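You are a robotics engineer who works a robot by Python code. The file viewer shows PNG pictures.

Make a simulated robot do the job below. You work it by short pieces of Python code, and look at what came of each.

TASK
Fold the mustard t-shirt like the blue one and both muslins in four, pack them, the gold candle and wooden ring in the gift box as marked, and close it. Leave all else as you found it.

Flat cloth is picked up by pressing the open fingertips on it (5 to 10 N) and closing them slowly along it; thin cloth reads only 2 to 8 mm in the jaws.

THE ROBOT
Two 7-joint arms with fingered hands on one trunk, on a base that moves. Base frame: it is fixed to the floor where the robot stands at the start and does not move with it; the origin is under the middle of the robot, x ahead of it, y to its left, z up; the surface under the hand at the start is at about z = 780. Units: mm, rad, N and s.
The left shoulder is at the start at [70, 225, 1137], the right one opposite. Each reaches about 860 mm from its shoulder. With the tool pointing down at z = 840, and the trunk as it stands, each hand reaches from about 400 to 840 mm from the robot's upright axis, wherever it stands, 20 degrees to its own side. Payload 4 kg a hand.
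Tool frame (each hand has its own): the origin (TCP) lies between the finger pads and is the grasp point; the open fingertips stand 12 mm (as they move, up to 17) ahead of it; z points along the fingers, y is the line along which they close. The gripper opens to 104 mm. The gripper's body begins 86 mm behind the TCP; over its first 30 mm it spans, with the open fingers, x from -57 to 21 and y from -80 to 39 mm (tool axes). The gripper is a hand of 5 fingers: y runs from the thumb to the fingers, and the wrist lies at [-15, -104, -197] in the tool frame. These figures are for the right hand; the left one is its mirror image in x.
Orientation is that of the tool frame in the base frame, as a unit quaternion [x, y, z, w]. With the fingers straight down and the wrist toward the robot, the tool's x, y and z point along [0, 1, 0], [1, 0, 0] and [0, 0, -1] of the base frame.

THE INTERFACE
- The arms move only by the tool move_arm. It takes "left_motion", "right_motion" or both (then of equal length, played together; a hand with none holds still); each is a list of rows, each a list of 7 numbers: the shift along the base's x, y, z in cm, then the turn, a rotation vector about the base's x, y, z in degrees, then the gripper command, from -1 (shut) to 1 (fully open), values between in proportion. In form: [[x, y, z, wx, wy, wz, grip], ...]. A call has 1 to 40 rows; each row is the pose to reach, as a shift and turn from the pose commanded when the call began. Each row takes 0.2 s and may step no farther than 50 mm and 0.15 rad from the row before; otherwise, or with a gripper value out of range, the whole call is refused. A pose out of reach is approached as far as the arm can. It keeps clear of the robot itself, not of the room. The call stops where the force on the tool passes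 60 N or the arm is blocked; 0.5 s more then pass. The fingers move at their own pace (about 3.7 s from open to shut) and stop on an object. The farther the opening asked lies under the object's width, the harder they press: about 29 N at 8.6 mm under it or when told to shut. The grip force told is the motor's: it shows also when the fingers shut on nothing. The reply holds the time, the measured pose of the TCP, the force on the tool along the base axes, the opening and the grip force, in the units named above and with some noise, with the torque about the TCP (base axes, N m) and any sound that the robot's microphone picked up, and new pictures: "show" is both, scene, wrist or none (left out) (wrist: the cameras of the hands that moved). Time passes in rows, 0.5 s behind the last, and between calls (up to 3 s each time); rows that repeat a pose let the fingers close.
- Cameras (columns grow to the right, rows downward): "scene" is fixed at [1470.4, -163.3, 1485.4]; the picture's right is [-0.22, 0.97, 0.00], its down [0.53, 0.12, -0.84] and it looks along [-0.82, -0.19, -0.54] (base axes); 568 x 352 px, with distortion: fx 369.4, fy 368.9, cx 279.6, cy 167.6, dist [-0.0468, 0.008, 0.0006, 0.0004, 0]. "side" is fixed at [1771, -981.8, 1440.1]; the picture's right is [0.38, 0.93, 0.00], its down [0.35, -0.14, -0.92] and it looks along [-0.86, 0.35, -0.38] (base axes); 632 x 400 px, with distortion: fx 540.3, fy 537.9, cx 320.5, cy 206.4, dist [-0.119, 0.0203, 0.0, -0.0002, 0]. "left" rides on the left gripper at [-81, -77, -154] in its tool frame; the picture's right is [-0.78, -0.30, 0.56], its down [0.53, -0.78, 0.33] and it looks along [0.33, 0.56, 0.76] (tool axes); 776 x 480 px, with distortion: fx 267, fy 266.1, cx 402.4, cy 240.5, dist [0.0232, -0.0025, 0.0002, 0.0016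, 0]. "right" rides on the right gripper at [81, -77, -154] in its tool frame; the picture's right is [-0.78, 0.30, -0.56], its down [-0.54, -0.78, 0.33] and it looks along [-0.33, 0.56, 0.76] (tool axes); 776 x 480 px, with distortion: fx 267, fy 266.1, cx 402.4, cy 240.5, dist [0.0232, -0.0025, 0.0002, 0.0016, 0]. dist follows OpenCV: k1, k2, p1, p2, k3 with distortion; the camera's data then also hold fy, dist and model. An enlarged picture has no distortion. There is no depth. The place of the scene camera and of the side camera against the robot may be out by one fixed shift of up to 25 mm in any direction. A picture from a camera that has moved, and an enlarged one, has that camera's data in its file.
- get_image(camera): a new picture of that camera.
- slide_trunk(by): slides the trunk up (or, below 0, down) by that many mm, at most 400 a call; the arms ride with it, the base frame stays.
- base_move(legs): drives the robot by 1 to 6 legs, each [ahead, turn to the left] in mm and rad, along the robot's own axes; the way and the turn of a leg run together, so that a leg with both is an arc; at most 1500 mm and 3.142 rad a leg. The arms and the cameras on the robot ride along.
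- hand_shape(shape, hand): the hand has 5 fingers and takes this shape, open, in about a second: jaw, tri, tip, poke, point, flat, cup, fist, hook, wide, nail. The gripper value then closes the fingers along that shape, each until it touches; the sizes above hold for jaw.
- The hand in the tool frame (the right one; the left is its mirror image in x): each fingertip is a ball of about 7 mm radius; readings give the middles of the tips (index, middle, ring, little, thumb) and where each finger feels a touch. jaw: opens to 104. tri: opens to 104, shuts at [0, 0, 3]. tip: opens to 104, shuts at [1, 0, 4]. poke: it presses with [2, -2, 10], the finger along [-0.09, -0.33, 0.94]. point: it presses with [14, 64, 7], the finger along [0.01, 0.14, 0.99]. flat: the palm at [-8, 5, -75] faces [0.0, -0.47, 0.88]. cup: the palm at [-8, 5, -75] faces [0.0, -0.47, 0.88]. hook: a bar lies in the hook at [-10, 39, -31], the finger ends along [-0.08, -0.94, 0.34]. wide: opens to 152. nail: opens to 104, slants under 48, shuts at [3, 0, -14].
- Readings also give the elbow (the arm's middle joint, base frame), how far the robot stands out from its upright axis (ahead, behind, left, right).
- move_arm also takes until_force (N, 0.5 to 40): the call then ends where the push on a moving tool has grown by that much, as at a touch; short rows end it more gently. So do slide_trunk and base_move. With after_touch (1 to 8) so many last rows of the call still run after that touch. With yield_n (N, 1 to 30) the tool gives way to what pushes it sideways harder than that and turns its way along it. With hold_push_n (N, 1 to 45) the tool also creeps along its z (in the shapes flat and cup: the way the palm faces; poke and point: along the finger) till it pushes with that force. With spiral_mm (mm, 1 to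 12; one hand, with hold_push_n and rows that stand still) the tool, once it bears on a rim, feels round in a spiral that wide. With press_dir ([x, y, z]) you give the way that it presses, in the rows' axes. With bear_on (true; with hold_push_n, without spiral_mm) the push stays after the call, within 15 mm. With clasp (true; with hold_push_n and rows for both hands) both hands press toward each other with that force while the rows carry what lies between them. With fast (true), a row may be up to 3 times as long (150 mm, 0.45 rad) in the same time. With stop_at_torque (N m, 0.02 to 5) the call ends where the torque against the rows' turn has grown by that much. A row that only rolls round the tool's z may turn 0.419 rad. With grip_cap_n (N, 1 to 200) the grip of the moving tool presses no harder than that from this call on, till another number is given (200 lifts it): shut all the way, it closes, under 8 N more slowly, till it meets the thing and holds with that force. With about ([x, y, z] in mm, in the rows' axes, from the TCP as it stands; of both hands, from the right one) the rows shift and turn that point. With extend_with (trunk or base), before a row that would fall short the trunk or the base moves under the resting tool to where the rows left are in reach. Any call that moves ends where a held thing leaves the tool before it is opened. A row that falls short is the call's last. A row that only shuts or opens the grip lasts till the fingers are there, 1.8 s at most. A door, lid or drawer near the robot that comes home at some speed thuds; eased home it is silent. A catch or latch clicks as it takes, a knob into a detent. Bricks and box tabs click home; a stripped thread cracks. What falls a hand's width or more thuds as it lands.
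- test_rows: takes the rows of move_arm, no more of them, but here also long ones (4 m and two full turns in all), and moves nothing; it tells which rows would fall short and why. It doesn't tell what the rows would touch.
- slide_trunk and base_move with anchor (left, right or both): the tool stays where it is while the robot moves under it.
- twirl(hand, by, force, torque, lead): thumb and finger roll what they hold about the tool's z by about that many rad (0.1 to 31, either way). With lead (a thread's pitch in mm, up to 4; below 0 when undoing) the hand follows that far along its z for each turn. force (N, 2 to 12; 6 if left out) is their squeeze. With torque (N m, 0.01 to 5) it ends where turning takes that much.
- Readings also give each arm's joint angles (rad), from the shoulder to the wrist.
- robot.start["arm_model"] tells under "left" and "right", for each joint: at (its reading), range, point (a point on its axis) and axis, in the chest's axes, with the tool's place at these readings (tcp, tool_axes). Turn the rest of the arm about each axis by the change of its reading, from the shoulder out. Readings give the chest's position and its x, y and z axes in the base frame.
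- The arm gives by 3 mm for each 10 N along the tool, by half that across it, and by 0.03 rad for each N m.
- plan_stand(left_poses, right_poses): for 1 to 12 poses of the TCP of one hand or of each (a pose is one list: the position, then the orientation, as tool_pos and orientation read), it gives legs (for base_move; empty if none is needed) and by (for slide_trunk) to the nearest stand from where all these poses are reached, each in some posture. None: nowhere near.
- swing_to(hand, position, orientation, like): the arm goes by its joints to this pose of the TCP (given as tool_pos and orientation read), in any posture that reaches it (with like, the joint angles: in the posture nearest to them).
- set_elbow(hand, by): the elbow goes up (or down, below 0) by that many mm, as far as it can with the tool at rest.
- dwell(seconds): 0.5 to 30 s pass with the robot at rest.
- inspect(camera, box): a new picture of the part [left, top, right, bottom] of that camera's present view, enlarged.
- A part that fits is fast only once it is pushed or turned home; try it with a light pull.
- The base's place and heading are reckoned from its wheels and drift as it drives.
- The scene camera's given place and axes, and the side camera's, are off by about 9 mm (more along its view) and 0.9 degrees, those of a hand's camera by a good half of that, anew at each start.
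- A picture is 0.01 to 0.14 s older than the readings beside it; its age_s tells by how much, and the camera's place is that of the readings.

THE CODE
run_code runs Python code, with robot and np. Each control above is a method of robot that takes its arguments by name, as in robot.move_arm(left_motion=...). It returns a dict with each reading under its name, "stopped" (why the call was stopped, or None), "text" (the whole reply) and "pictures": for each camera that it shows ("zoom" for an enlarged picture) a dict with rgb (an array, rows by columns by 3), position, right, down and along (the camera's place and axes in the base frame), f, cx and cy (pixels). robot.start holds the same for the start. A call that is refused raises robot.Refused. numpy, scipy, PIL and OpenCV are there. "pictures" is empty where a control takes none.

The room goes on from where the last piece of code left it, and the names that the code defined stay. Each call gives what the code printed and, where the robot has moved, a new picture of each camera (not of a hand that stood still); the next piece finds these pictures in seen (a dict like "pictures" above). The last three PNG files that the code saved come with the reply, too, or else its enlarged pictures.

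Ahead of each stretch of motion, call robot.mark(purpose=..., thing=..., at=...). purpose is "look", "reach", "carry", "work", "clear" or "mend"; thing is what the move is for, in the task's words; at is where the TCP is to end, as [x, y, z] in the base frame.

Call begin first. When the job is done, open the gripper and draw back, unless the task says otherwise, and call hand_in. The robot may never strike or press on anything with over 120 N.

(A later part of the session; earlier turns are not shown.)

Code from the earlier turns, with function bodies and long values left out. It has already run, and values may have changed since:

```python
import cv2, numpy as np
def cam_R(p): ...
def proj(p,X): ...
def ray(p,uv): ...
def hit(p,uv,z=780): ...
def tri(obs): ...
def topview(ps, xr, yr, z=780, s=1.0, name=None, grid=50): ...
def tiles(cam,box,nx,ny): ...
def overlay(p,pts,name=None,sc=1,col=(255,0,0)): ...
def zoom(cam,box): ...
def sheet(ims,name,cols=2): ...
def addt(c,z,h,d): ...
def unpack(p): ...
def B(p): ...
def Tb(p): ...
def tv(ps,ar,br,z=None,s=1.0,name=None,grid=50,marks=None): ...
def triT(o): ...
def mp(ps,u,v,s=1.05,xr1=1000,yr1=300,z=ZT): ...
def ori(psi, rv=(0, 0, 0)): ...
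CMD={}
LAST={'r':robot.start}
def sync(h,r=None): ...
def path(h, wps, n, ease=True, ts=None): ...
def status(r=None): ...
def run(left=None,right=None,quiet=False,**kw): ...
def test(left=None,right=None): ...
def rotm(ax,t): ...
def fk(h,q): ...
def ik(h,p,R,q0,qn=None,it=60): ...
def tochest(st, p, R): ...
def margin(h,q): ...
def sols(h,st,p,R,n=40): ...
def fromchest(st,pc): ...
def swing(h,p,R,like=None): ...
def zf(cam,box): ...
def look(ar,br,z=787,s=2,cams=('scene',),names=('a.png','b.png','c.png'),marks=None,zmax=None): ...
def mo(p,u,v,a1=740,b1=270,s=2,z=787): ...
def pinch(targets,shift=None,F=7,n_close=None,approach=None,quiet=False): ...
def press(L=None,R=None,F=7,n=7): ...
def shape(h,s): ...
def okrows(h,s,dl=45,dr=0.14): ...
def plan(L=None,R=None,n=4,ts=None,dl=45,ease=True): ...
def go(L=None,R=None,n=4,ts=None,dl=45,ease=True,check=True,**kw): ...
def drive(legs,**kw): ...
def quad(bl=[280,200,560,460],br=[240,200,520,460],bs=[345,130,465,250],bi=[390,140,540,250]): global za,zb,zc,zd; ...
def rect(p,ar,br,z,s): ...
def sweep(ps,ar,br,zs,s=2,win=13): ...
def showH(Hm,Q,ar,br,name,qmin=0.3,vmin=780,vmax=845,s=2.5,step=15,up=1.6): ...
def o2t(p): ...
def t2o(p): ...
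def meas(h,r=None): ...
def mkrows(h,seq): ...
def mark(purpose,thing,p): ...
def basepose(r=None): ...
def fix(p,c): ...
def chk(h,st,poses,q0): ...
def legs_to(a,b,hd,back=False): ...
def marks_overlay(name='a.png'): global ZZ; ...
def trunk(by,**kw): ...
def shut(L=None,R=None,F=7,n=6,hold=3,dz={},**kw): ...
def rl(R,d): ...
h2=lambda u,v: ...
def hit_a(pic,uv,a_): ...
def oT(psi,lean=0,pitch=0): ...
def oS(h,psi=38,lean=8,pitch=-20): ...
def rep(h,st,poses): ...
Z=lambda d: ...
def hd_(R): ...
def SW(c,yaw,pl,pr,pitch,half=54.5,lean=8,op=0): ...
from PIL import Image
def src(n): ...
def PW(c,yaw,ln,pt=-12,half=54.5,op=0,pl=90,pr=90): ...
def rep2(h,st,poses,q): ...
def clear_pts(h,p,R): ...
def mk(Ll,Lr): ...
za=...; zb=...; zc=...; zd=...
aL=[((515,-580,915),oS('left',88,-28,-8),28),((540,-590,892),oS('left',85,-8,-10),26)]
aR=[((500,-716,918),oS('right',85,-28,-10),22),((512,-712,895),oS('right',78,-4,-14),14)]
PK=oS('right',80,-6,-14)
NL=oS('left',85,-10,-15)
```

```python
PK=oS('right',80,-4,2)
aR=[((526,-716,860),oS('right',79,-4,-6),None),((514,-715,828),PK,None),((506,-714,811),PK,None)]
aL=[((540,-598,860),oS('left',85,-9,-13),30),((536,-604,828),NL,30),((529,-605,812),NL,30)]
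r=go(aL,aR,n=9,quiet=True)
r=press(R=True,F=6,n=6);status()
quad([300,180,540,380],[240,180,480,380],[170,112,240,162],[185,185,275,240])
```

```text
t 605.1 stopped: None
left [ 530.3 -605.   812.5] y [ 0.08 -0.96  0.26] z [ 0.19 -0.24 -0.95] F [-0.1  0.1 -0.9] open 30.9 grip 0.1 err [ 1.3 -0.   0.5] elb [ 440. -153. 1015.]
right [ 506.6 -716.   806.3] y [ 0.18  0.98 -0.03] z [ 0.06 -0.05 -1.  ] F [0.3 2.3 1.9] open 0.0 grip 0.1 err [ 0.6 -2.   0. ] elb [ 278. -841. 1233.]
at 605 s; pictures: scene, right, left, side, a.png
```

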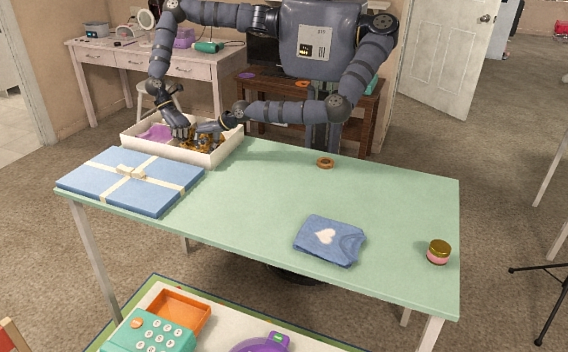

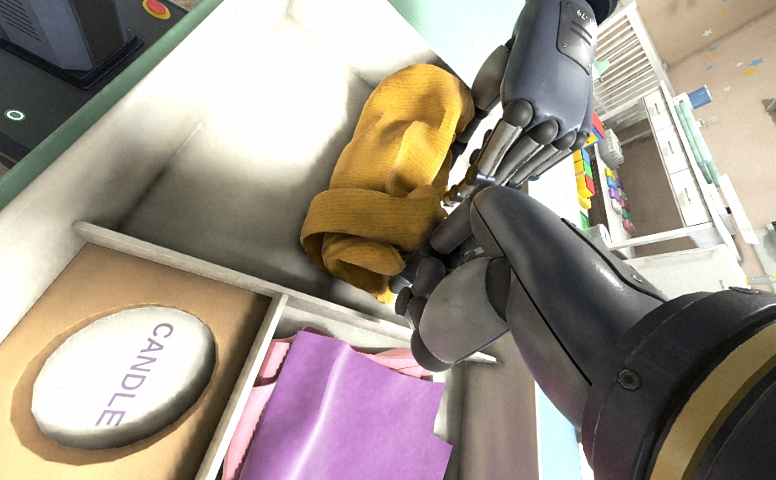

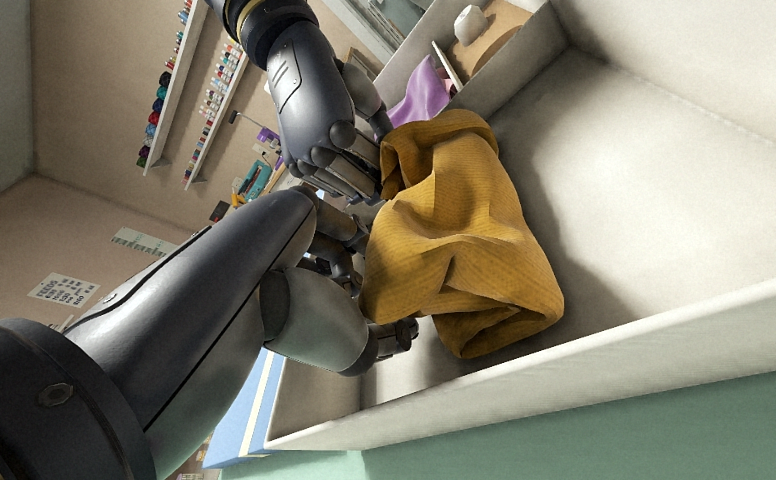

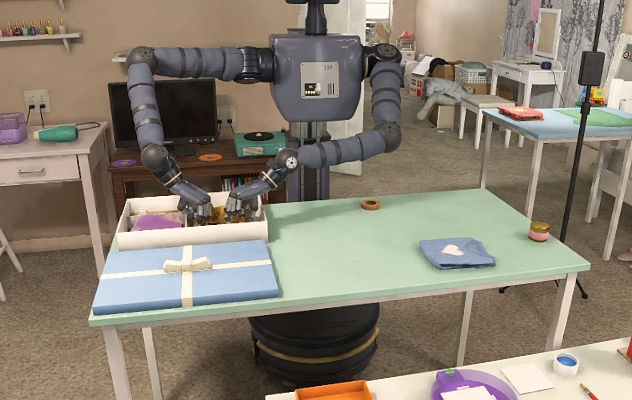

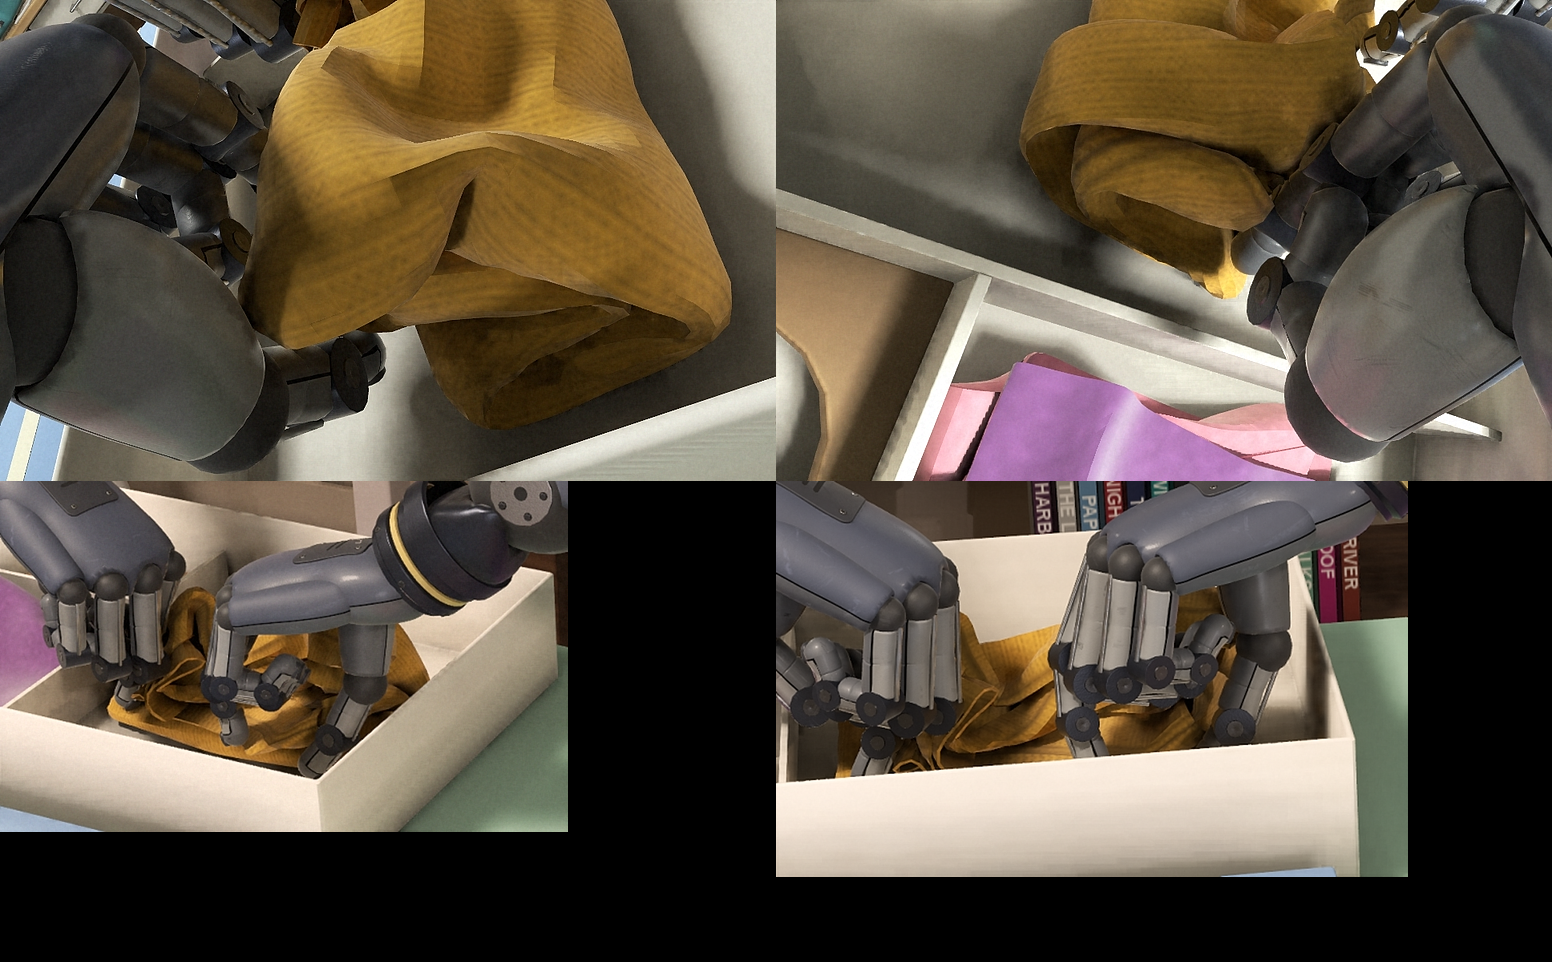

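```python
CMD['right'][0][:2]=[506.6,-715]
pL=np.array([525,-606,811.])
r=go([(pL,NL,10),(pL,NL,0),(pL,NL,0)],[((505,-714,799),),((505,-714,799),),((505,-714,799),)],n=9,ts=[4,6,9],ease=False,grip_cap_n=14)
zc=zf('scene',[180,125,225,155]);zb=zf('right',[380,150,500,260]);za=zf('left',[330,240,470,360]);zd=zf('side',[200,200,260,232])
sheet([Image.fromarray(z['rgb']) for z in(za,zb,zc,zd)],'a.png')
```

```text
t 607.6 stopped: None
left [ 526.3 -606.2  811.2] y [ 0.08 -0.96  0.26] z [ 0.19 -0.24 -0.95] F [-0.6 -0.2 -0.3] open 8.6 grip 13.9 err [ 1.3 -0.2  0.2] elb [ 439. -154. 1013.]
right [ 505.8 -715.1  799.4] y [ 0.18  0.98 -0.03] z [ 0.06 -0.05 -1.  ] F [2.  1.2 1.4] open 0.0 grip 0.1 err [ 0.8 -1.1  0.4] elb [ 281. -841. 1229.]
at 608 s; pictures: scene, right, left, side, a.png
```

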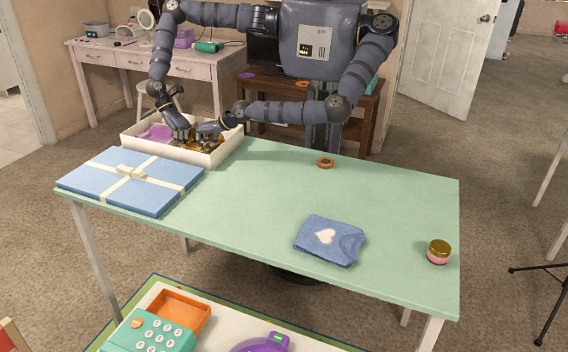

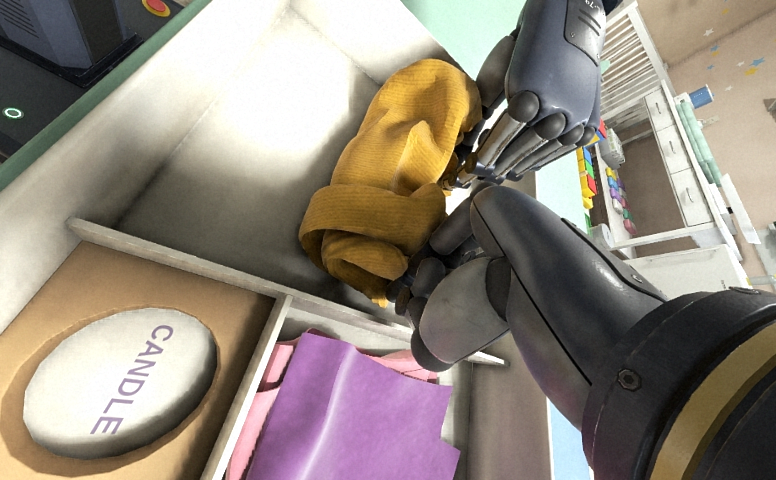

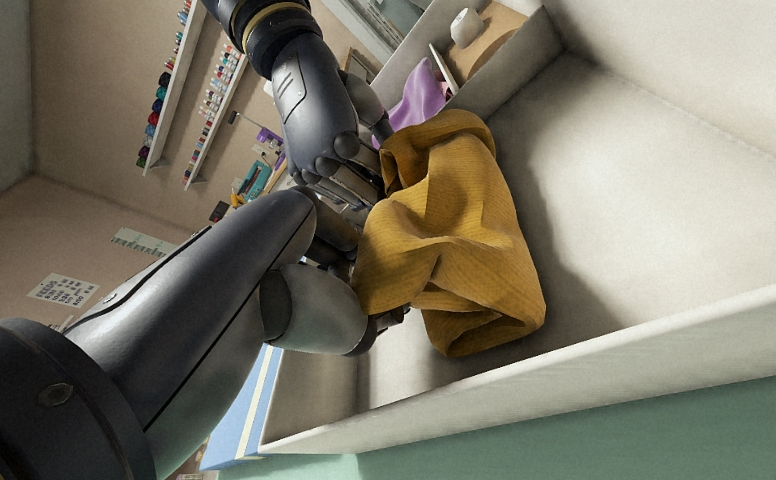

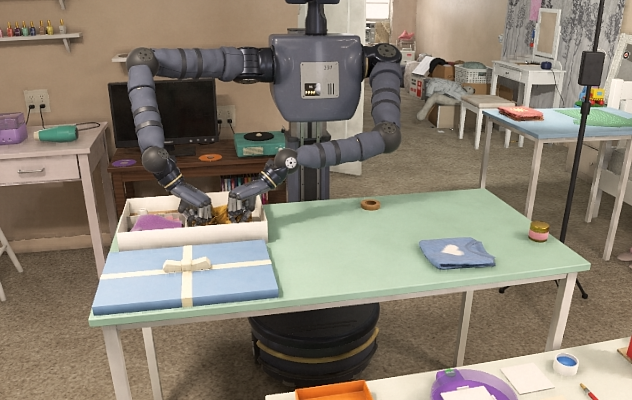

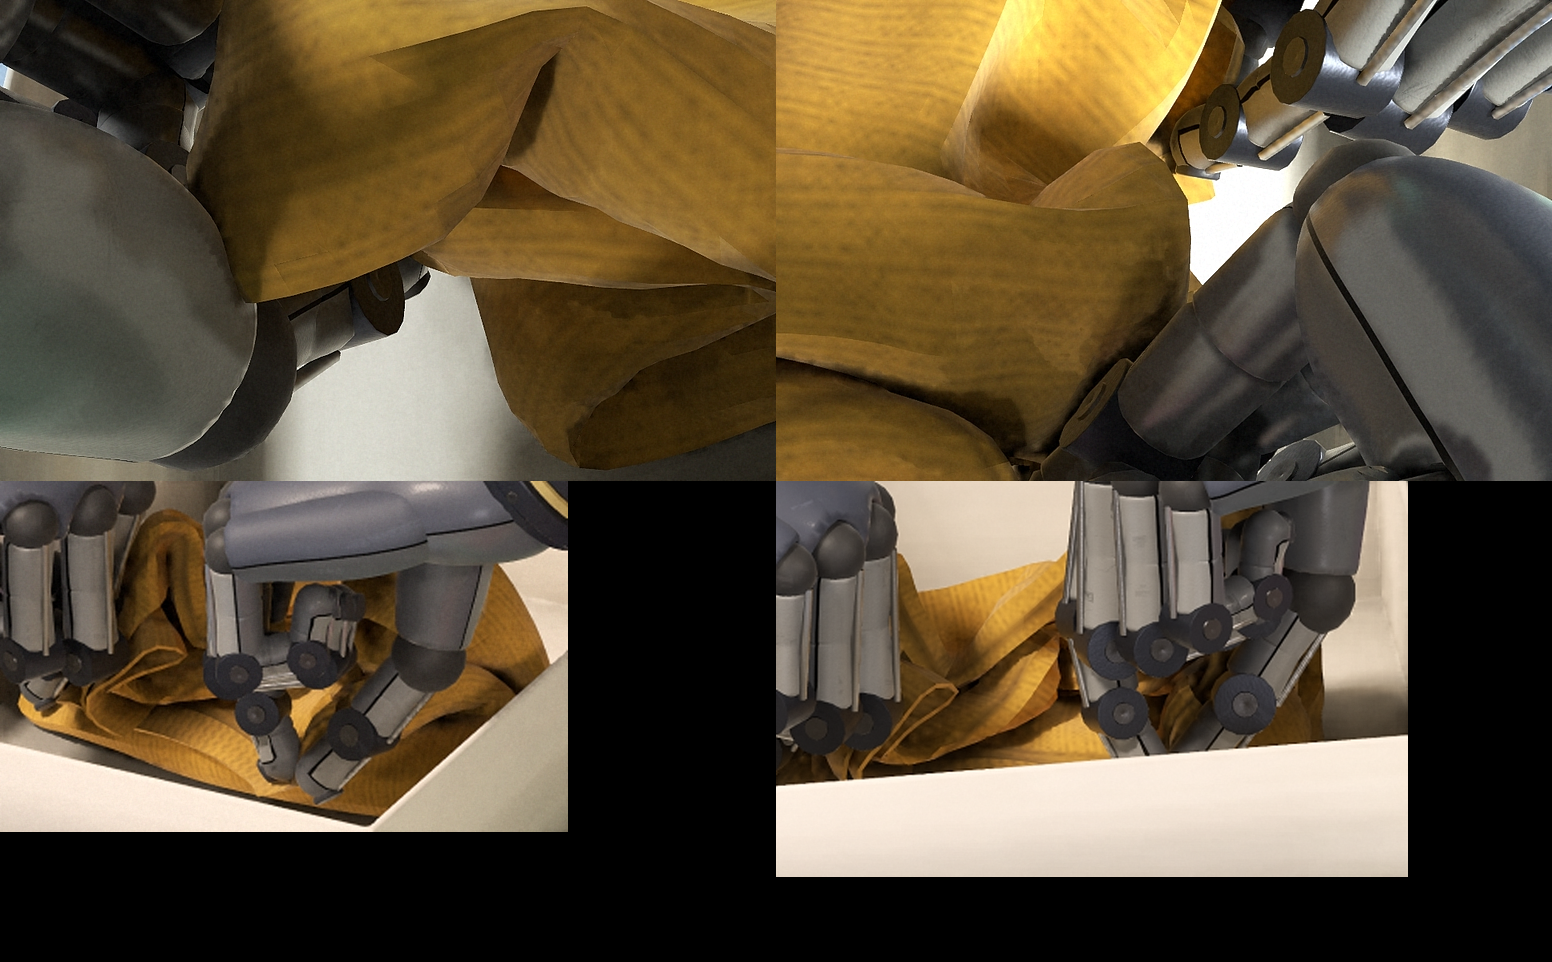

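```python
r=go(None,[((505,-714,795),),((505,-714,795),)],n=4,ease=False)
Fz=Tb(r['right_force'])[2]
if Fz<4.5:
    r=go(None,[((505,-714,793),),((505,-714,793),)],n=3,ease=False)
mark('mend','mustard t-shirt',(440,-600,885))
aL=[((522,-604,838),NL,0),((495,-602,874),oS('left',85,-16,-12),0),((445,-600,886),oS('left',86,-24,-10),0)]
r=go(aL,None,n=10)
quad([260,120,600,400],[180,60,520,380],[165,105,245,162],[185,180,275,240])
```

```text
t 608.5 stopped: None
left [ 526.2 -606.   811.1] y [ 0.08 -0.96  0.26] z [ 0.19 -0.24 -0.95] F [-0.6 -0.2 -0.4] open 8.6 grip 13.9 err [ 1.2 -0.   0.1] elb [ 438. -154. 1013.]
right [ 505.7 -714.8  796. ] y [ 0.18  0.98 -0.03] z [ 0.06 -0.05 -1.  ] F [2.6 0.7 1.2] open 0.0 grip 0.1 err [ 0.7 -0.8  1. ] elb [ 288. -839. 1232.]
t 609.3 stopped: None
left [ 526.2 -606.   811.4] y [ 0.08 -0.96  0.26] z [ 0.19 -0.24 -0.95] F [-0.5 -0.4 -0.5] open 8.6 grip 14.0 err [ 1.2 -0.   0.4] elb [ 438. -154. 1013.]
right [ 506.3 -714.5  794.6] y [ 0.18  0.98 -0.03] z [ 0.06 -0.05 -1.  ] F [1.6 1.9 2.7] open 0.0 grip 0.0 err [ 1.3 -0.5  1.6] elb [ 293. -836. 1234.]
t 611.9 stopped: None
left [ 445.5 -599.6  886.6] y [ 0.07 -0.98  0.17] z [ 0.41 -0.13 -0.9 ] F [ 0.2  0.6 -0.2] open 8.6 grip 13.8 err [0.5 0.4 0.6] elb [ 436. -168. 1016.]
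right [ 505.9 -715.4  794.4] y [ 0.18  0.98 -0.04] z [ 0.06 -0.05 -1.  ] F [0.8 0.5 5. ] open 0.0 grip 0.0 err [ 0.9 -1.4  1.4] elb [ 293. -837. 1234.]
at 612 s; pictures: scene, right, left, side, a.png
```

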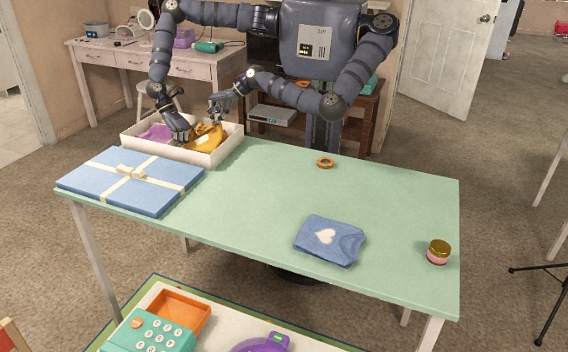

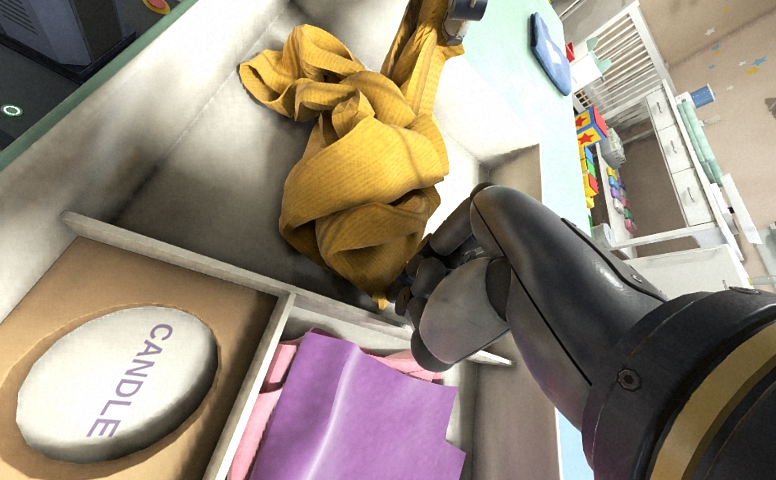

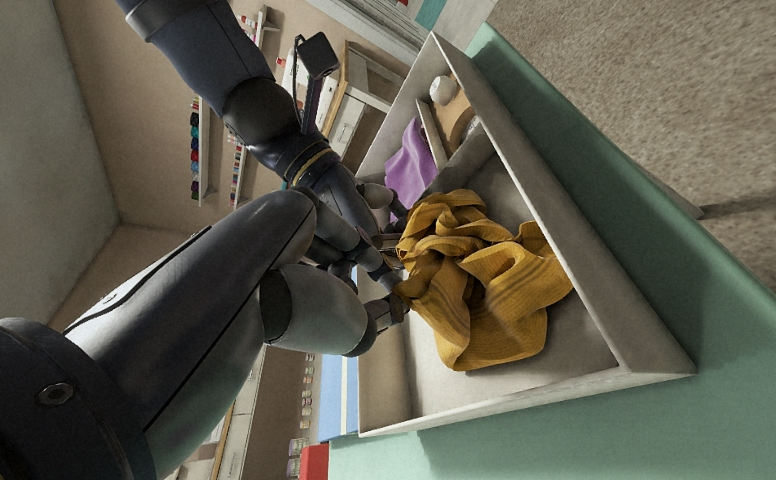

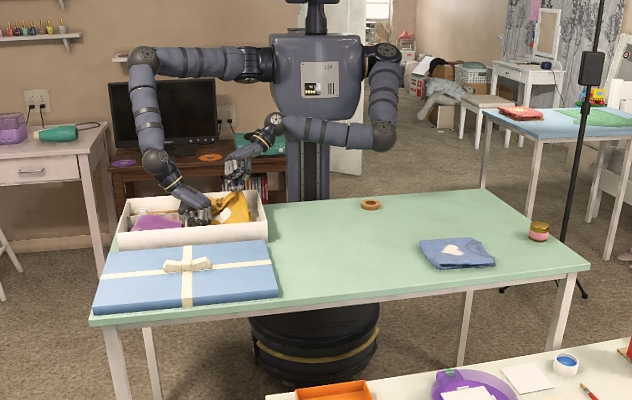

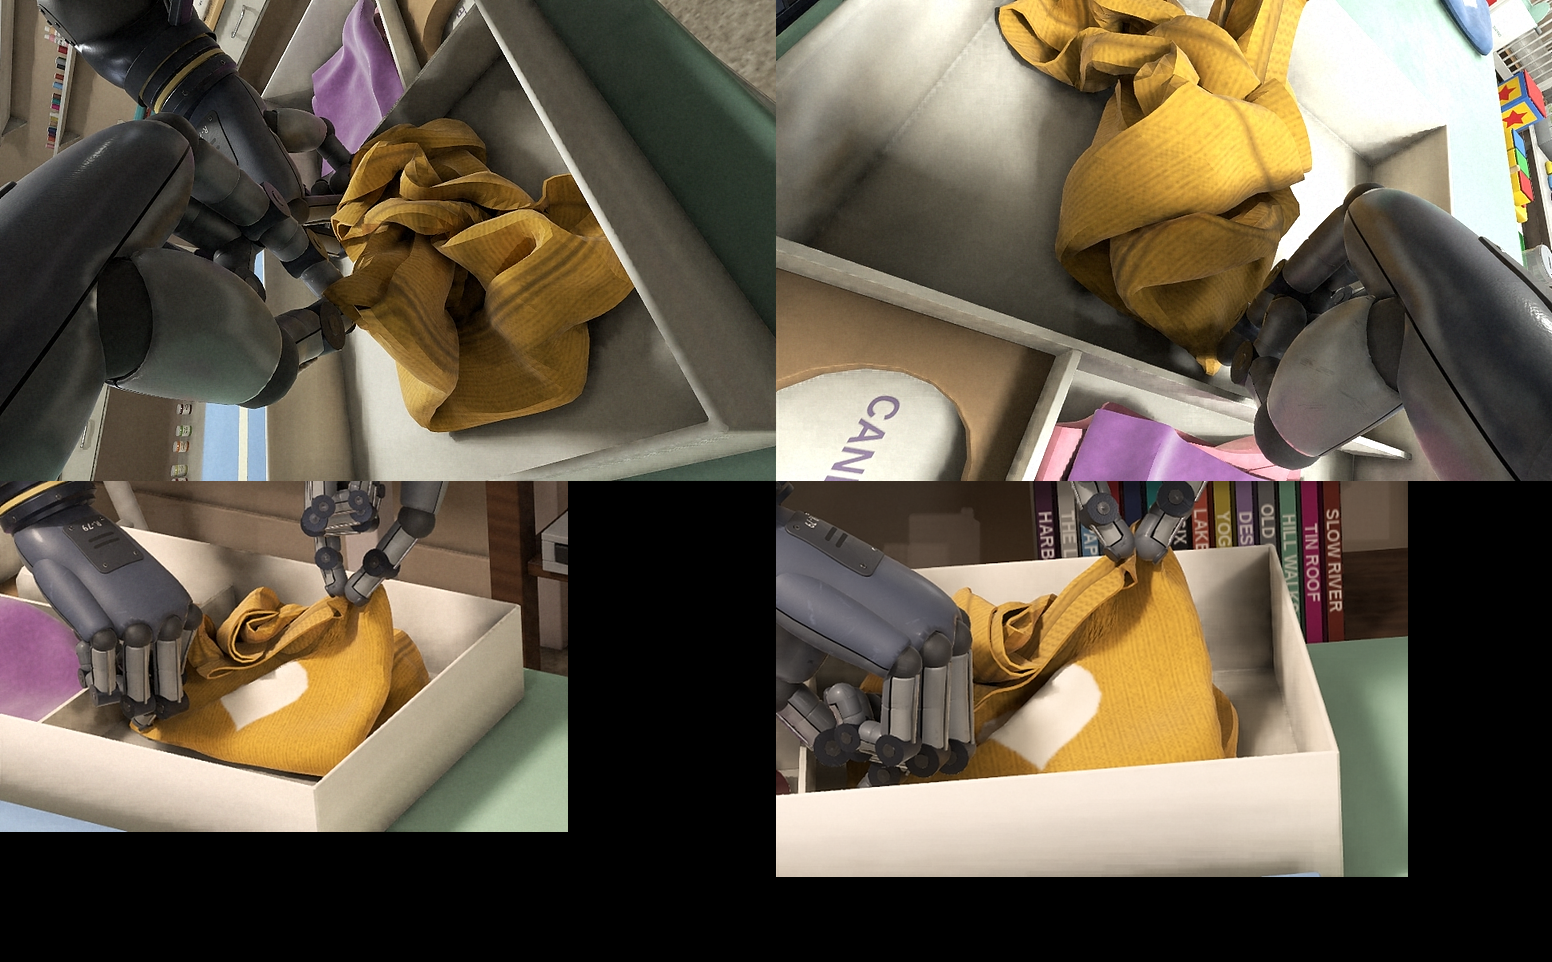

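```python
mark('mend','mustard t-shirt',(388,-600,843))
aL=[((412,-600,872),oS('left',86,-28,-9),0),((388,-600,843),oS('left',86,-33,-8),0)]
r=go(aL,None,n=6)
quad([260,100,600,400],[180,20,520,380],[165,105,245,162],[185,180,275,240])
```

```text
left hand would fall short: row 6 (row 6: the arm would meet the robot's body; short by 10.0 mm and 0.017 rad; the last pose is in reach with the trunk moved by -550.0 mm; with extend_with the robot looks for a place from which the rows are in reach)
left fingertips at the last pose, as now bent (base frame): [[283.0, -664.0, 842.0], [260.0, -645.0, 897.0], [270.0, -642.0, 910.0], [277.0, -639.0, 921.0], [284.0, -650.0, 841.0]]
Traceback (most recent call last):
  File "code243", line 3, in <module>
    r=go(aL,None,n=6)
  File "code42", line 18, in go
    if 'every row is in reach' not in t['text']: print(t['text']); raise RuntimeError('reach')
                                                                   ^^^^^^^^^^^^^^^^^^^^^^^^^^^
RuntimeError: reach
at 612 s; pictures: scene, side
```

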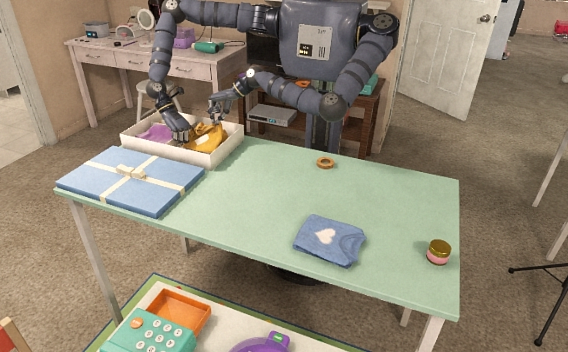

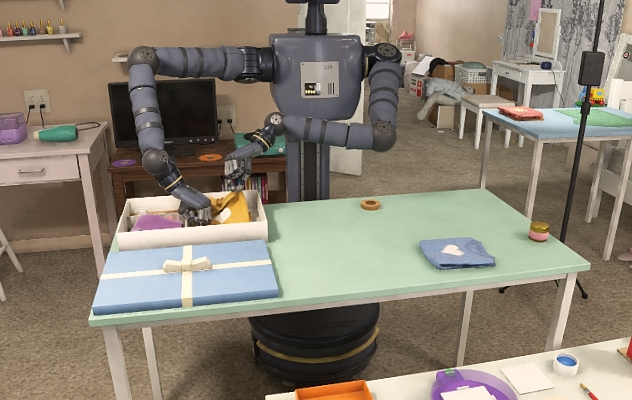

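```python
aL=[((414,-600,872),oS('left',88,-22,-9),0),((392,-600,843),oS('left',90,-22,-8),0)]
r=go(aL,None,n=6)
quad([260,100,600,400],[180,20,520,380],[165,105,245,162],[185,180,275,240])
```

```text
t 615.2 stopped: None
left [ 393.2 -599.9  844. ] y [-0.   -0.99  0.14] z [ 0.37 -0.13 -0.92] F [-0.1  0.7  0.8] open 8.6 grip 14.4 err [1.2 0.1 1. ] elb [ 397. -169.  970.]
right [ 505.9 -715.1  794.3] y [ 0.18  0.98 -0.03] z [ 0.06 -0.05 -1.  ] F [0.9 1.  3.9] open 0.0 grip 0.1 err [ 0.9 -1.1  1.3] elb [ 293. -837. 1234.]
at 616 s; pictures: scene, left, side, a.png
```

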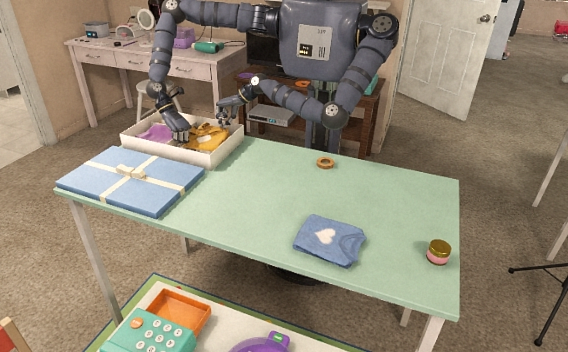

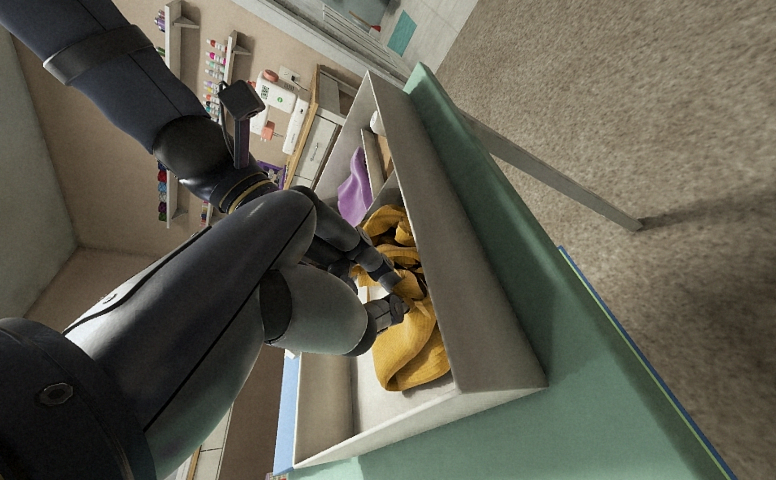

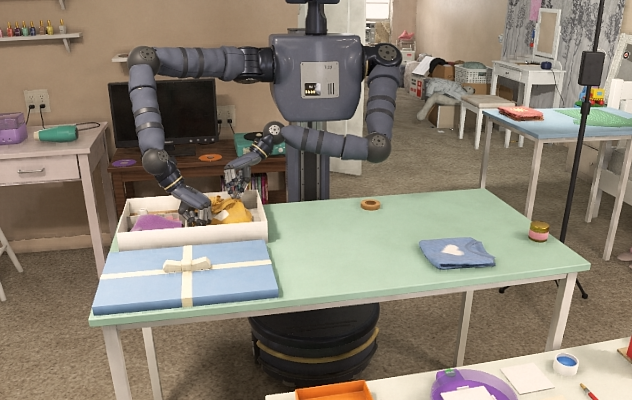

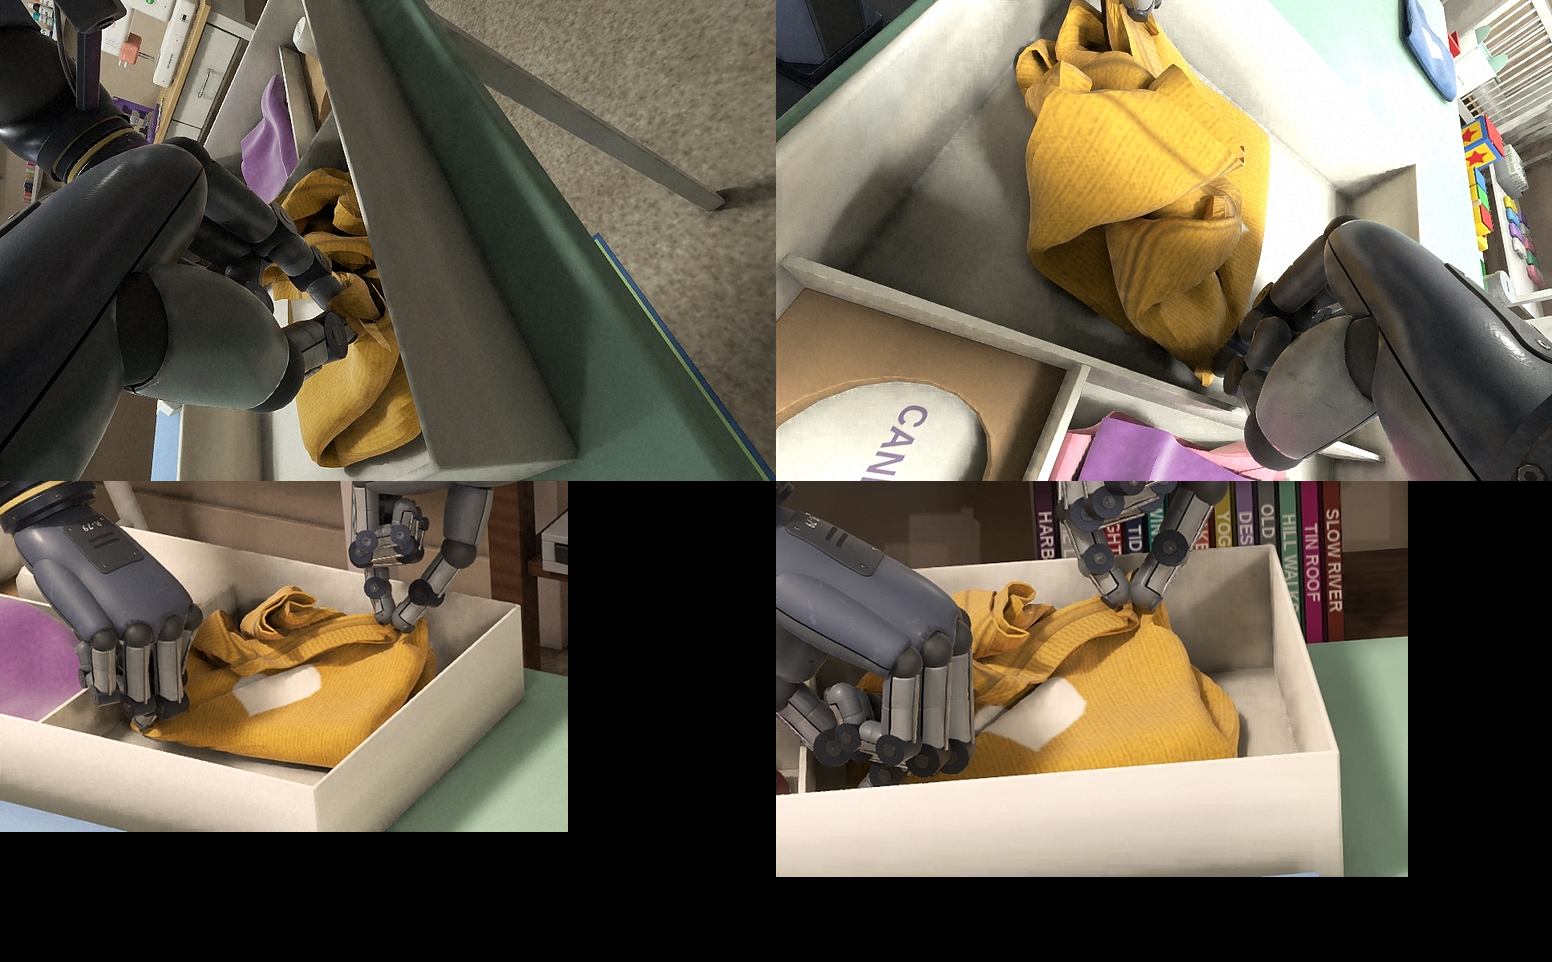

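```python
z1=zf('scene',[185,118,228,148]);z2=zf('side',[205,192,255,226]);z3=zf('right',[290,100,450,300])
sheet([Image.fromarray(z['rgb']) for z in(z1,z2,z3)],'a.png')
```

```text
at 616 s; pictures: a.png
```

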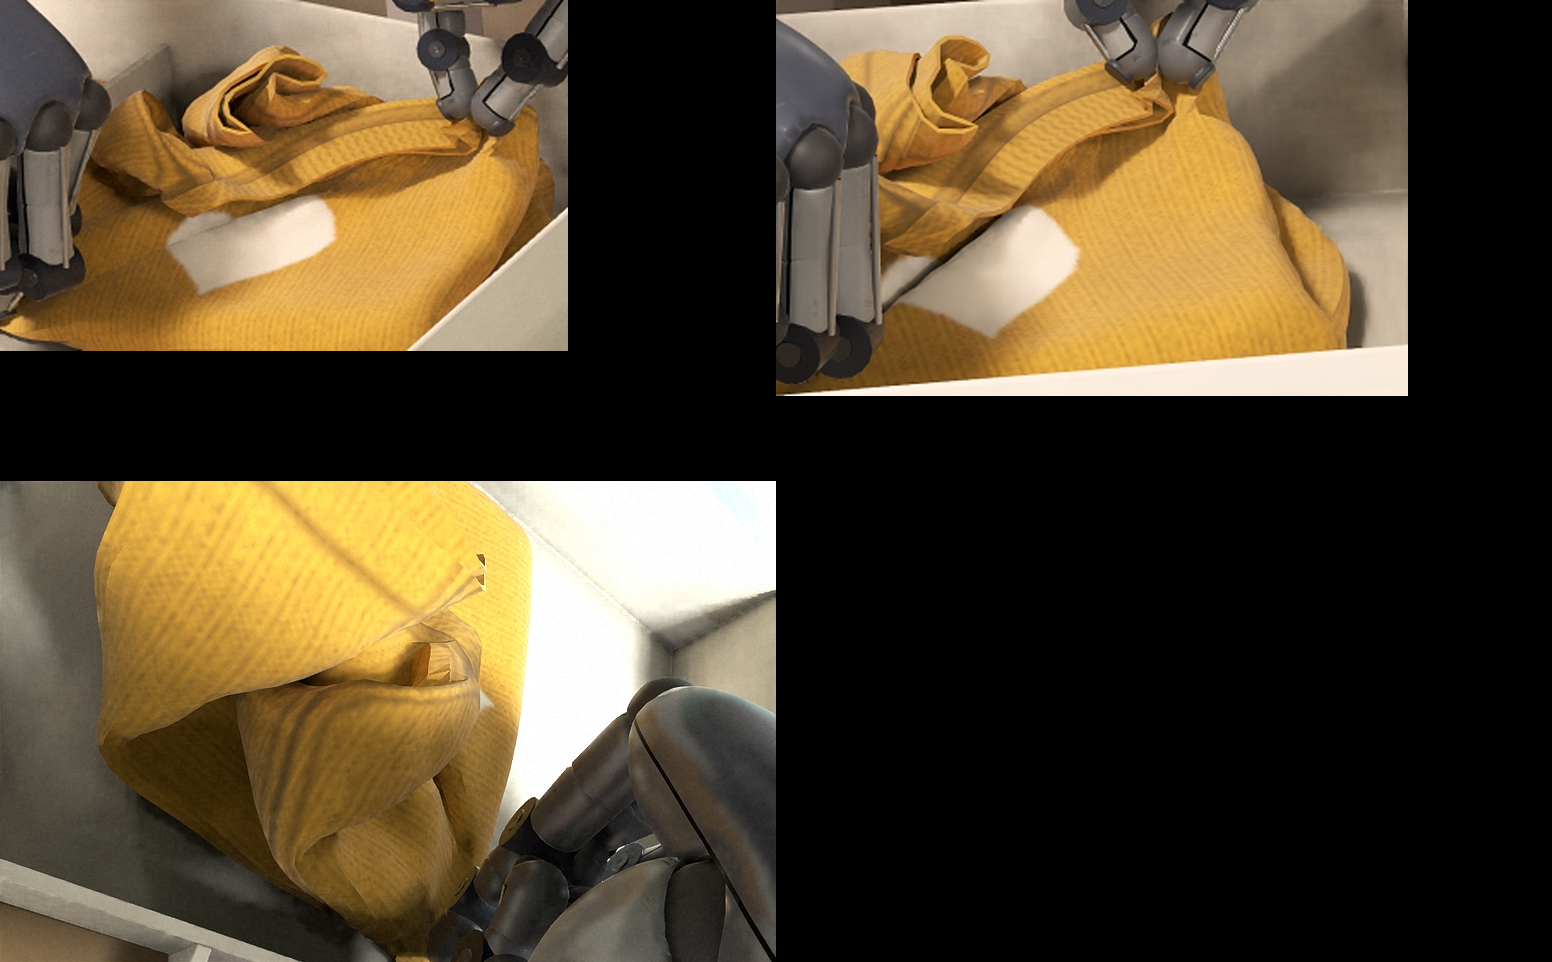

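```python
print('neck tip R',triT([(z1,(190,215)),(z2,(915-776,255))]))
for u in ((143,90),(93,160),(135,195)):
    print(u,[np.round(Tb(hit(z1,u,z)))[0] for z in (825,835,845,855)])
for u in ((400,682),(478,690),(245,700),(295,860),(430,780)):
    print(u,[np.round(Tb(hit(z3,(u[0],u[1]-481),z)))[0] for z in (815,825,835,845,855)])
print('hem top',triT([(z1,(278,46)),(z2,(958-776,35))]),'hem tip',triT([(z1,(262,142)),(z2,(977-776,130)),(z3,(485,570-481))]))
```

```text
neck tip R (array([ 465. , -661.1,  823.6]), [array([-0.1, -1.1]), array([0.5, 1.3])])
(143, 90) [array([ 397., -723.,  825.]), array([ 414., -711.,  835.]), array([ 430., -699.,  845.]), array([ 447., -687.,  855.])]
(93, 160) [array([ 447., -710.,  825.]), array([ 463., -698.,  835.]), array([ 479., -686.,  845.]), array([ 495., -674.,  855.])]
(135, 195) [array([ 463., -683.,  825.]), array([ 479., -671.,  835.]), array([ 494., -660.,  845.]), array([ 510., -648.,  855.])]
(400, 682) [array([ 457., -668.,  815.]), array([ 453., -676.,  825.]), array([ 449., -684.,  835.]), array([ 445., -692.,  845.]), array([ 441., -700.,  855.])]
(478, 690) [array([ 481., -655.,  815.]), array([ 475., -664.,  825.]), array([ 469., -673.,  835.]), array([ 464., -682.,  845.]), array([ 458., -691.,  855.])]
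(245, 700) [array([ 424., -695.,  815.]), array([ 422., -701.,  825.]), array([ 421., -707.,  835.]), array([ 419., -713.,  845.]), array([ 418., -719.,  855.])]
(295, 860) [array([ 446., -725.,  815.]), array([ 443., -728.,  825.]), array([ 440., -732.,  835.]), array([ 437., -736.,  845.]), array([ 434., -739.,  855.])]
(430, 780) [array([ 473., -690.,  815.]), array([ 468., -696.,  825.]), array([ 463., -703.,  835.]), array([ 457., -709.,  845.]), array([ 452., -715.,  855.])]
hem top (array([ 426.3, -646.7,  867.8]), [array([0.5, 4.4]), array([-1.9, -5.4])]) hem tip (array([ 454. , -643.9,  847.7]), [array([-15.5,   0.8]), array([ 1. , 13.8]), array([ -1.9, -28.7])])
at 616 s; pictures: none, as the robot has not moved
```

```python
mark('mend','mustard t-shirt',(450,-694,838))
sync('right')
r=go(None,[((512,-716,830),PK,None),((505,-722,892),oS('right',80,-4,-8),None)],n=5,quiet=True)
shape('right','tip')
SR=oS('right',82,-4,-16)
r=go(None,[((480,-712,892),oS('right',81,-4,-13),55),((453,-698,876),SR,34),((450,-695,839),SR,32)],n=12,ts=[5,9,12])
quad([260,100,600,400],[260,160,520,380],[175,112,235,152],[195,185,265,232])
```

```text
[[0.3, 55.8, 2.6], [-9.5, -2.9, -46.5], [-24.3, -7.5, -54.7], [-36.8, -8.1, -61.8], [0.5, -55.9, 3.4]] 96.3
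t 620.9 stopped: None
left [ 392.8 -600.5  843.3] y [-0.   -0.99  0.14] z [ 0.37 -0.13 -0.92] F [-0.8  1.1 -0.4] open 8.6 grip 14.3 err [ 0.8 -0.5  0.3] elb [ 396. -169.  971.]
right [ 449.2 -695.1  837.9] y [0.13 0.95 0.27] z [ 0.11  0.26 -0.96] F [1.2 1.4 1.3] open 31.0 grip 0.0 err [-0.8 -0.1 -1.1] elb [ 146. -854. 1129.]
at 621 s; pictures: scene, right, side, a.png
```

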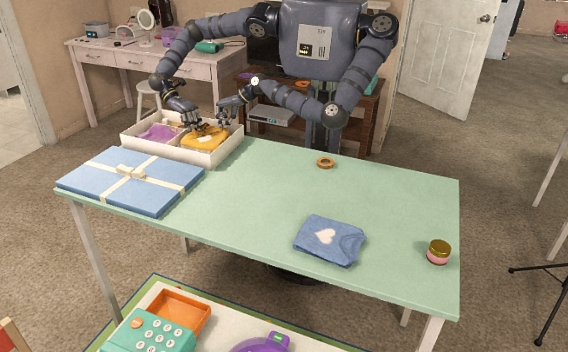

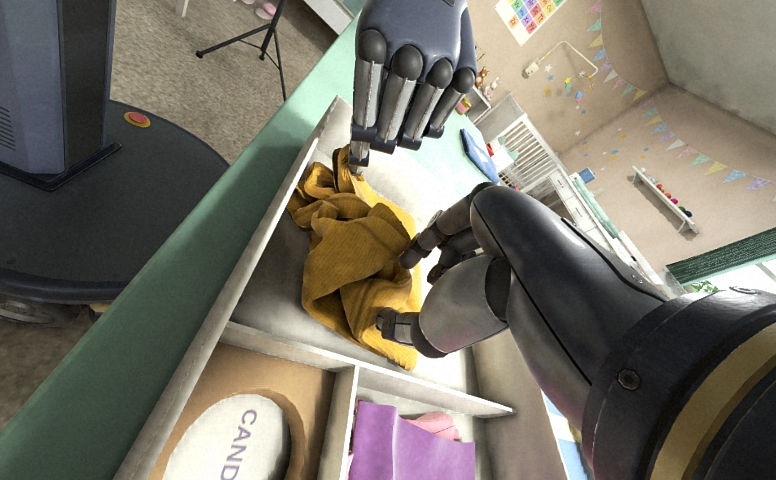

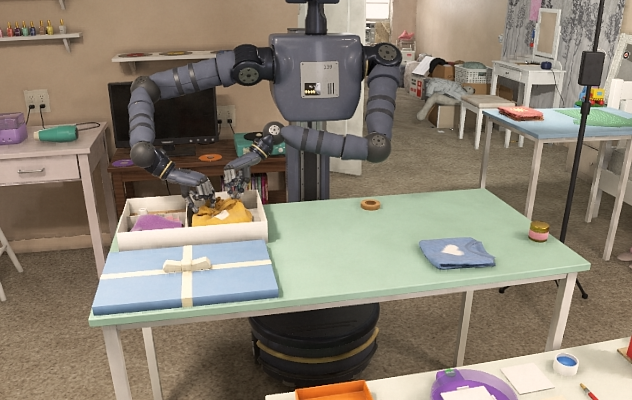

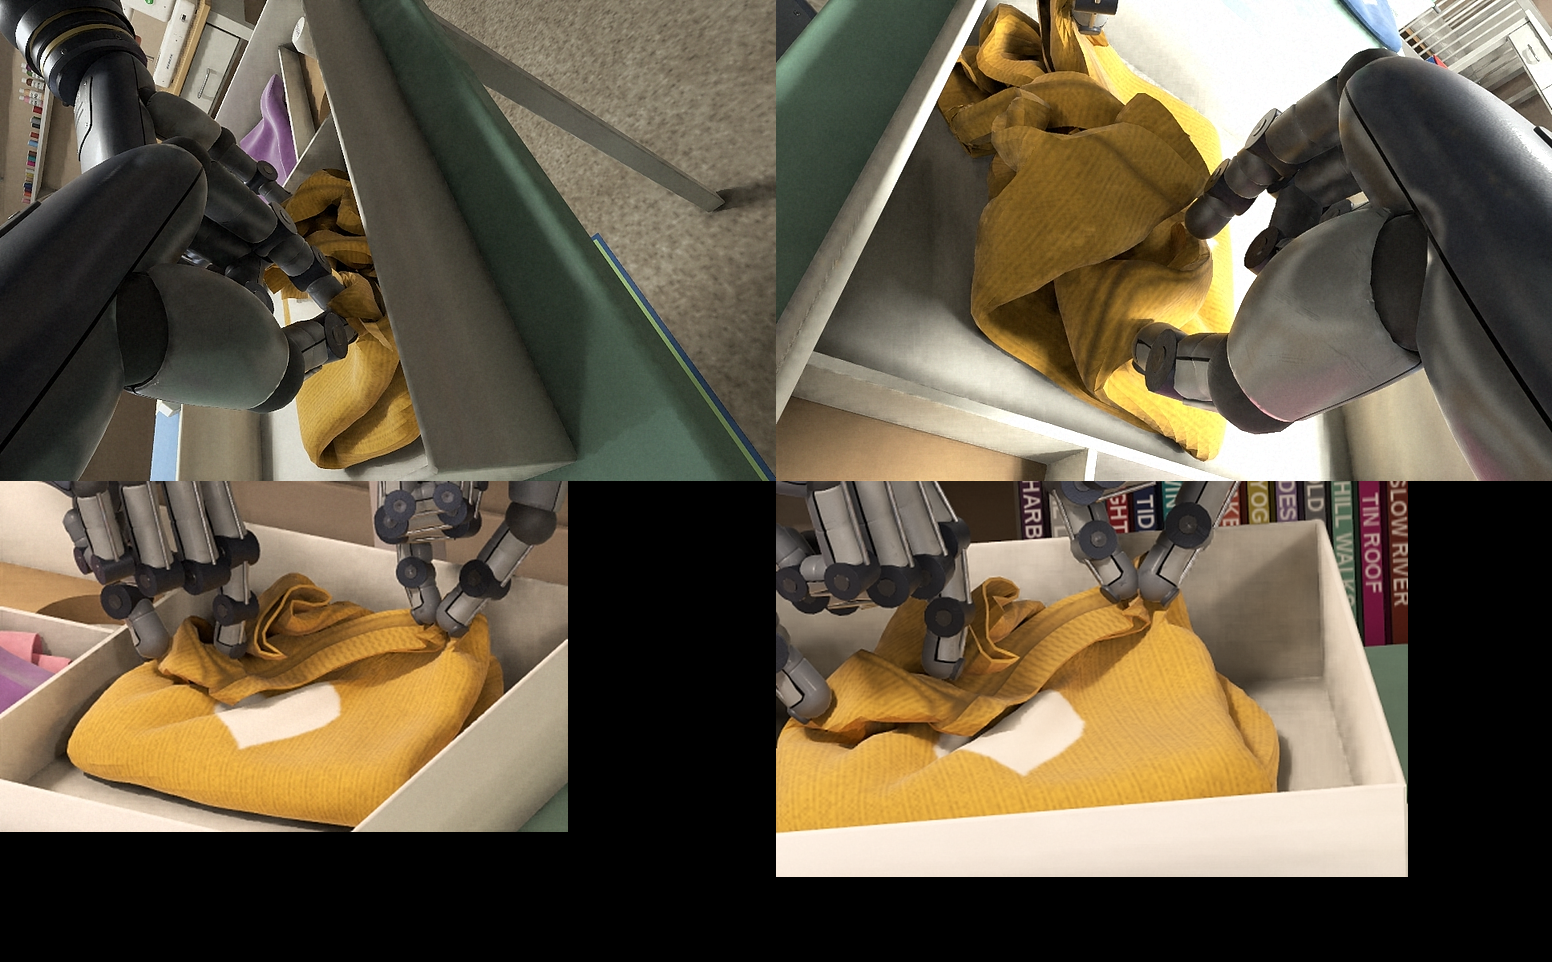

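```python
pR=np.array([451,-694,829.])
r=go(None,[(pR,SR,30),(pR,SR,8),(pR,SR,0),(pR,SR,0)],n=11,ts=[2,7,9,11],ease=False,grip_cap_n=14)
mark('mend','mustard t-shirt',(405,-705,850))
r=go(None,[((445,-698,850),SR,0),((422,-703,862),oS('right',84,-14,-13),0),((402,-706,848),oS('right',86,-20,-11),0)],n=8)
quad([260,100,600,400],[260,160,520,380],[175,108,240,152],[195,185,265,232])
```

```text
t 623.8 stopped: None
left [ 392.9 -600.5  843.4] y [-0.   -0.99  0.14] z [ 0.37 -0.13 -0.92] F [-0.7  1.  -0.5] open 8.6 grip 13.4 err [ 0.9 -0.5  0.4] elb [ 397. -169.  971.]
right [ 450.7 -693.5  827.6] y [0.13 0.95 0.27] z [ 0.11  0.26 -0.96] F [0.2 2.2 2.4] open 10.9 grip 14.1 err [-0.3  0.5 -1.4] elb [ 149. -851. 1120.]
t 625.9 stopped: None
left [ 392.7 -600.3  843.5] y [-0.   -0.99  0.14] z [ 0.37 -0.13 -0.92] F [-0.7  0.8 -0.8] open 8.6 grip 13.7 err [ 0.7 -0.3  0.5] elb [ 397. -169.  970.]
right [ 401.5 -705.9  846.9] y [0.07 0.98 0.19] z [ 0.36  0.16 -0.92] F [0.5 1.6 0.9] open 10.9 grip 13.9 err [-0.5  0.1 -1.1] elb [  34. -804. 1069.]
at 626 s; pictures: scene, right, side, a.png
```

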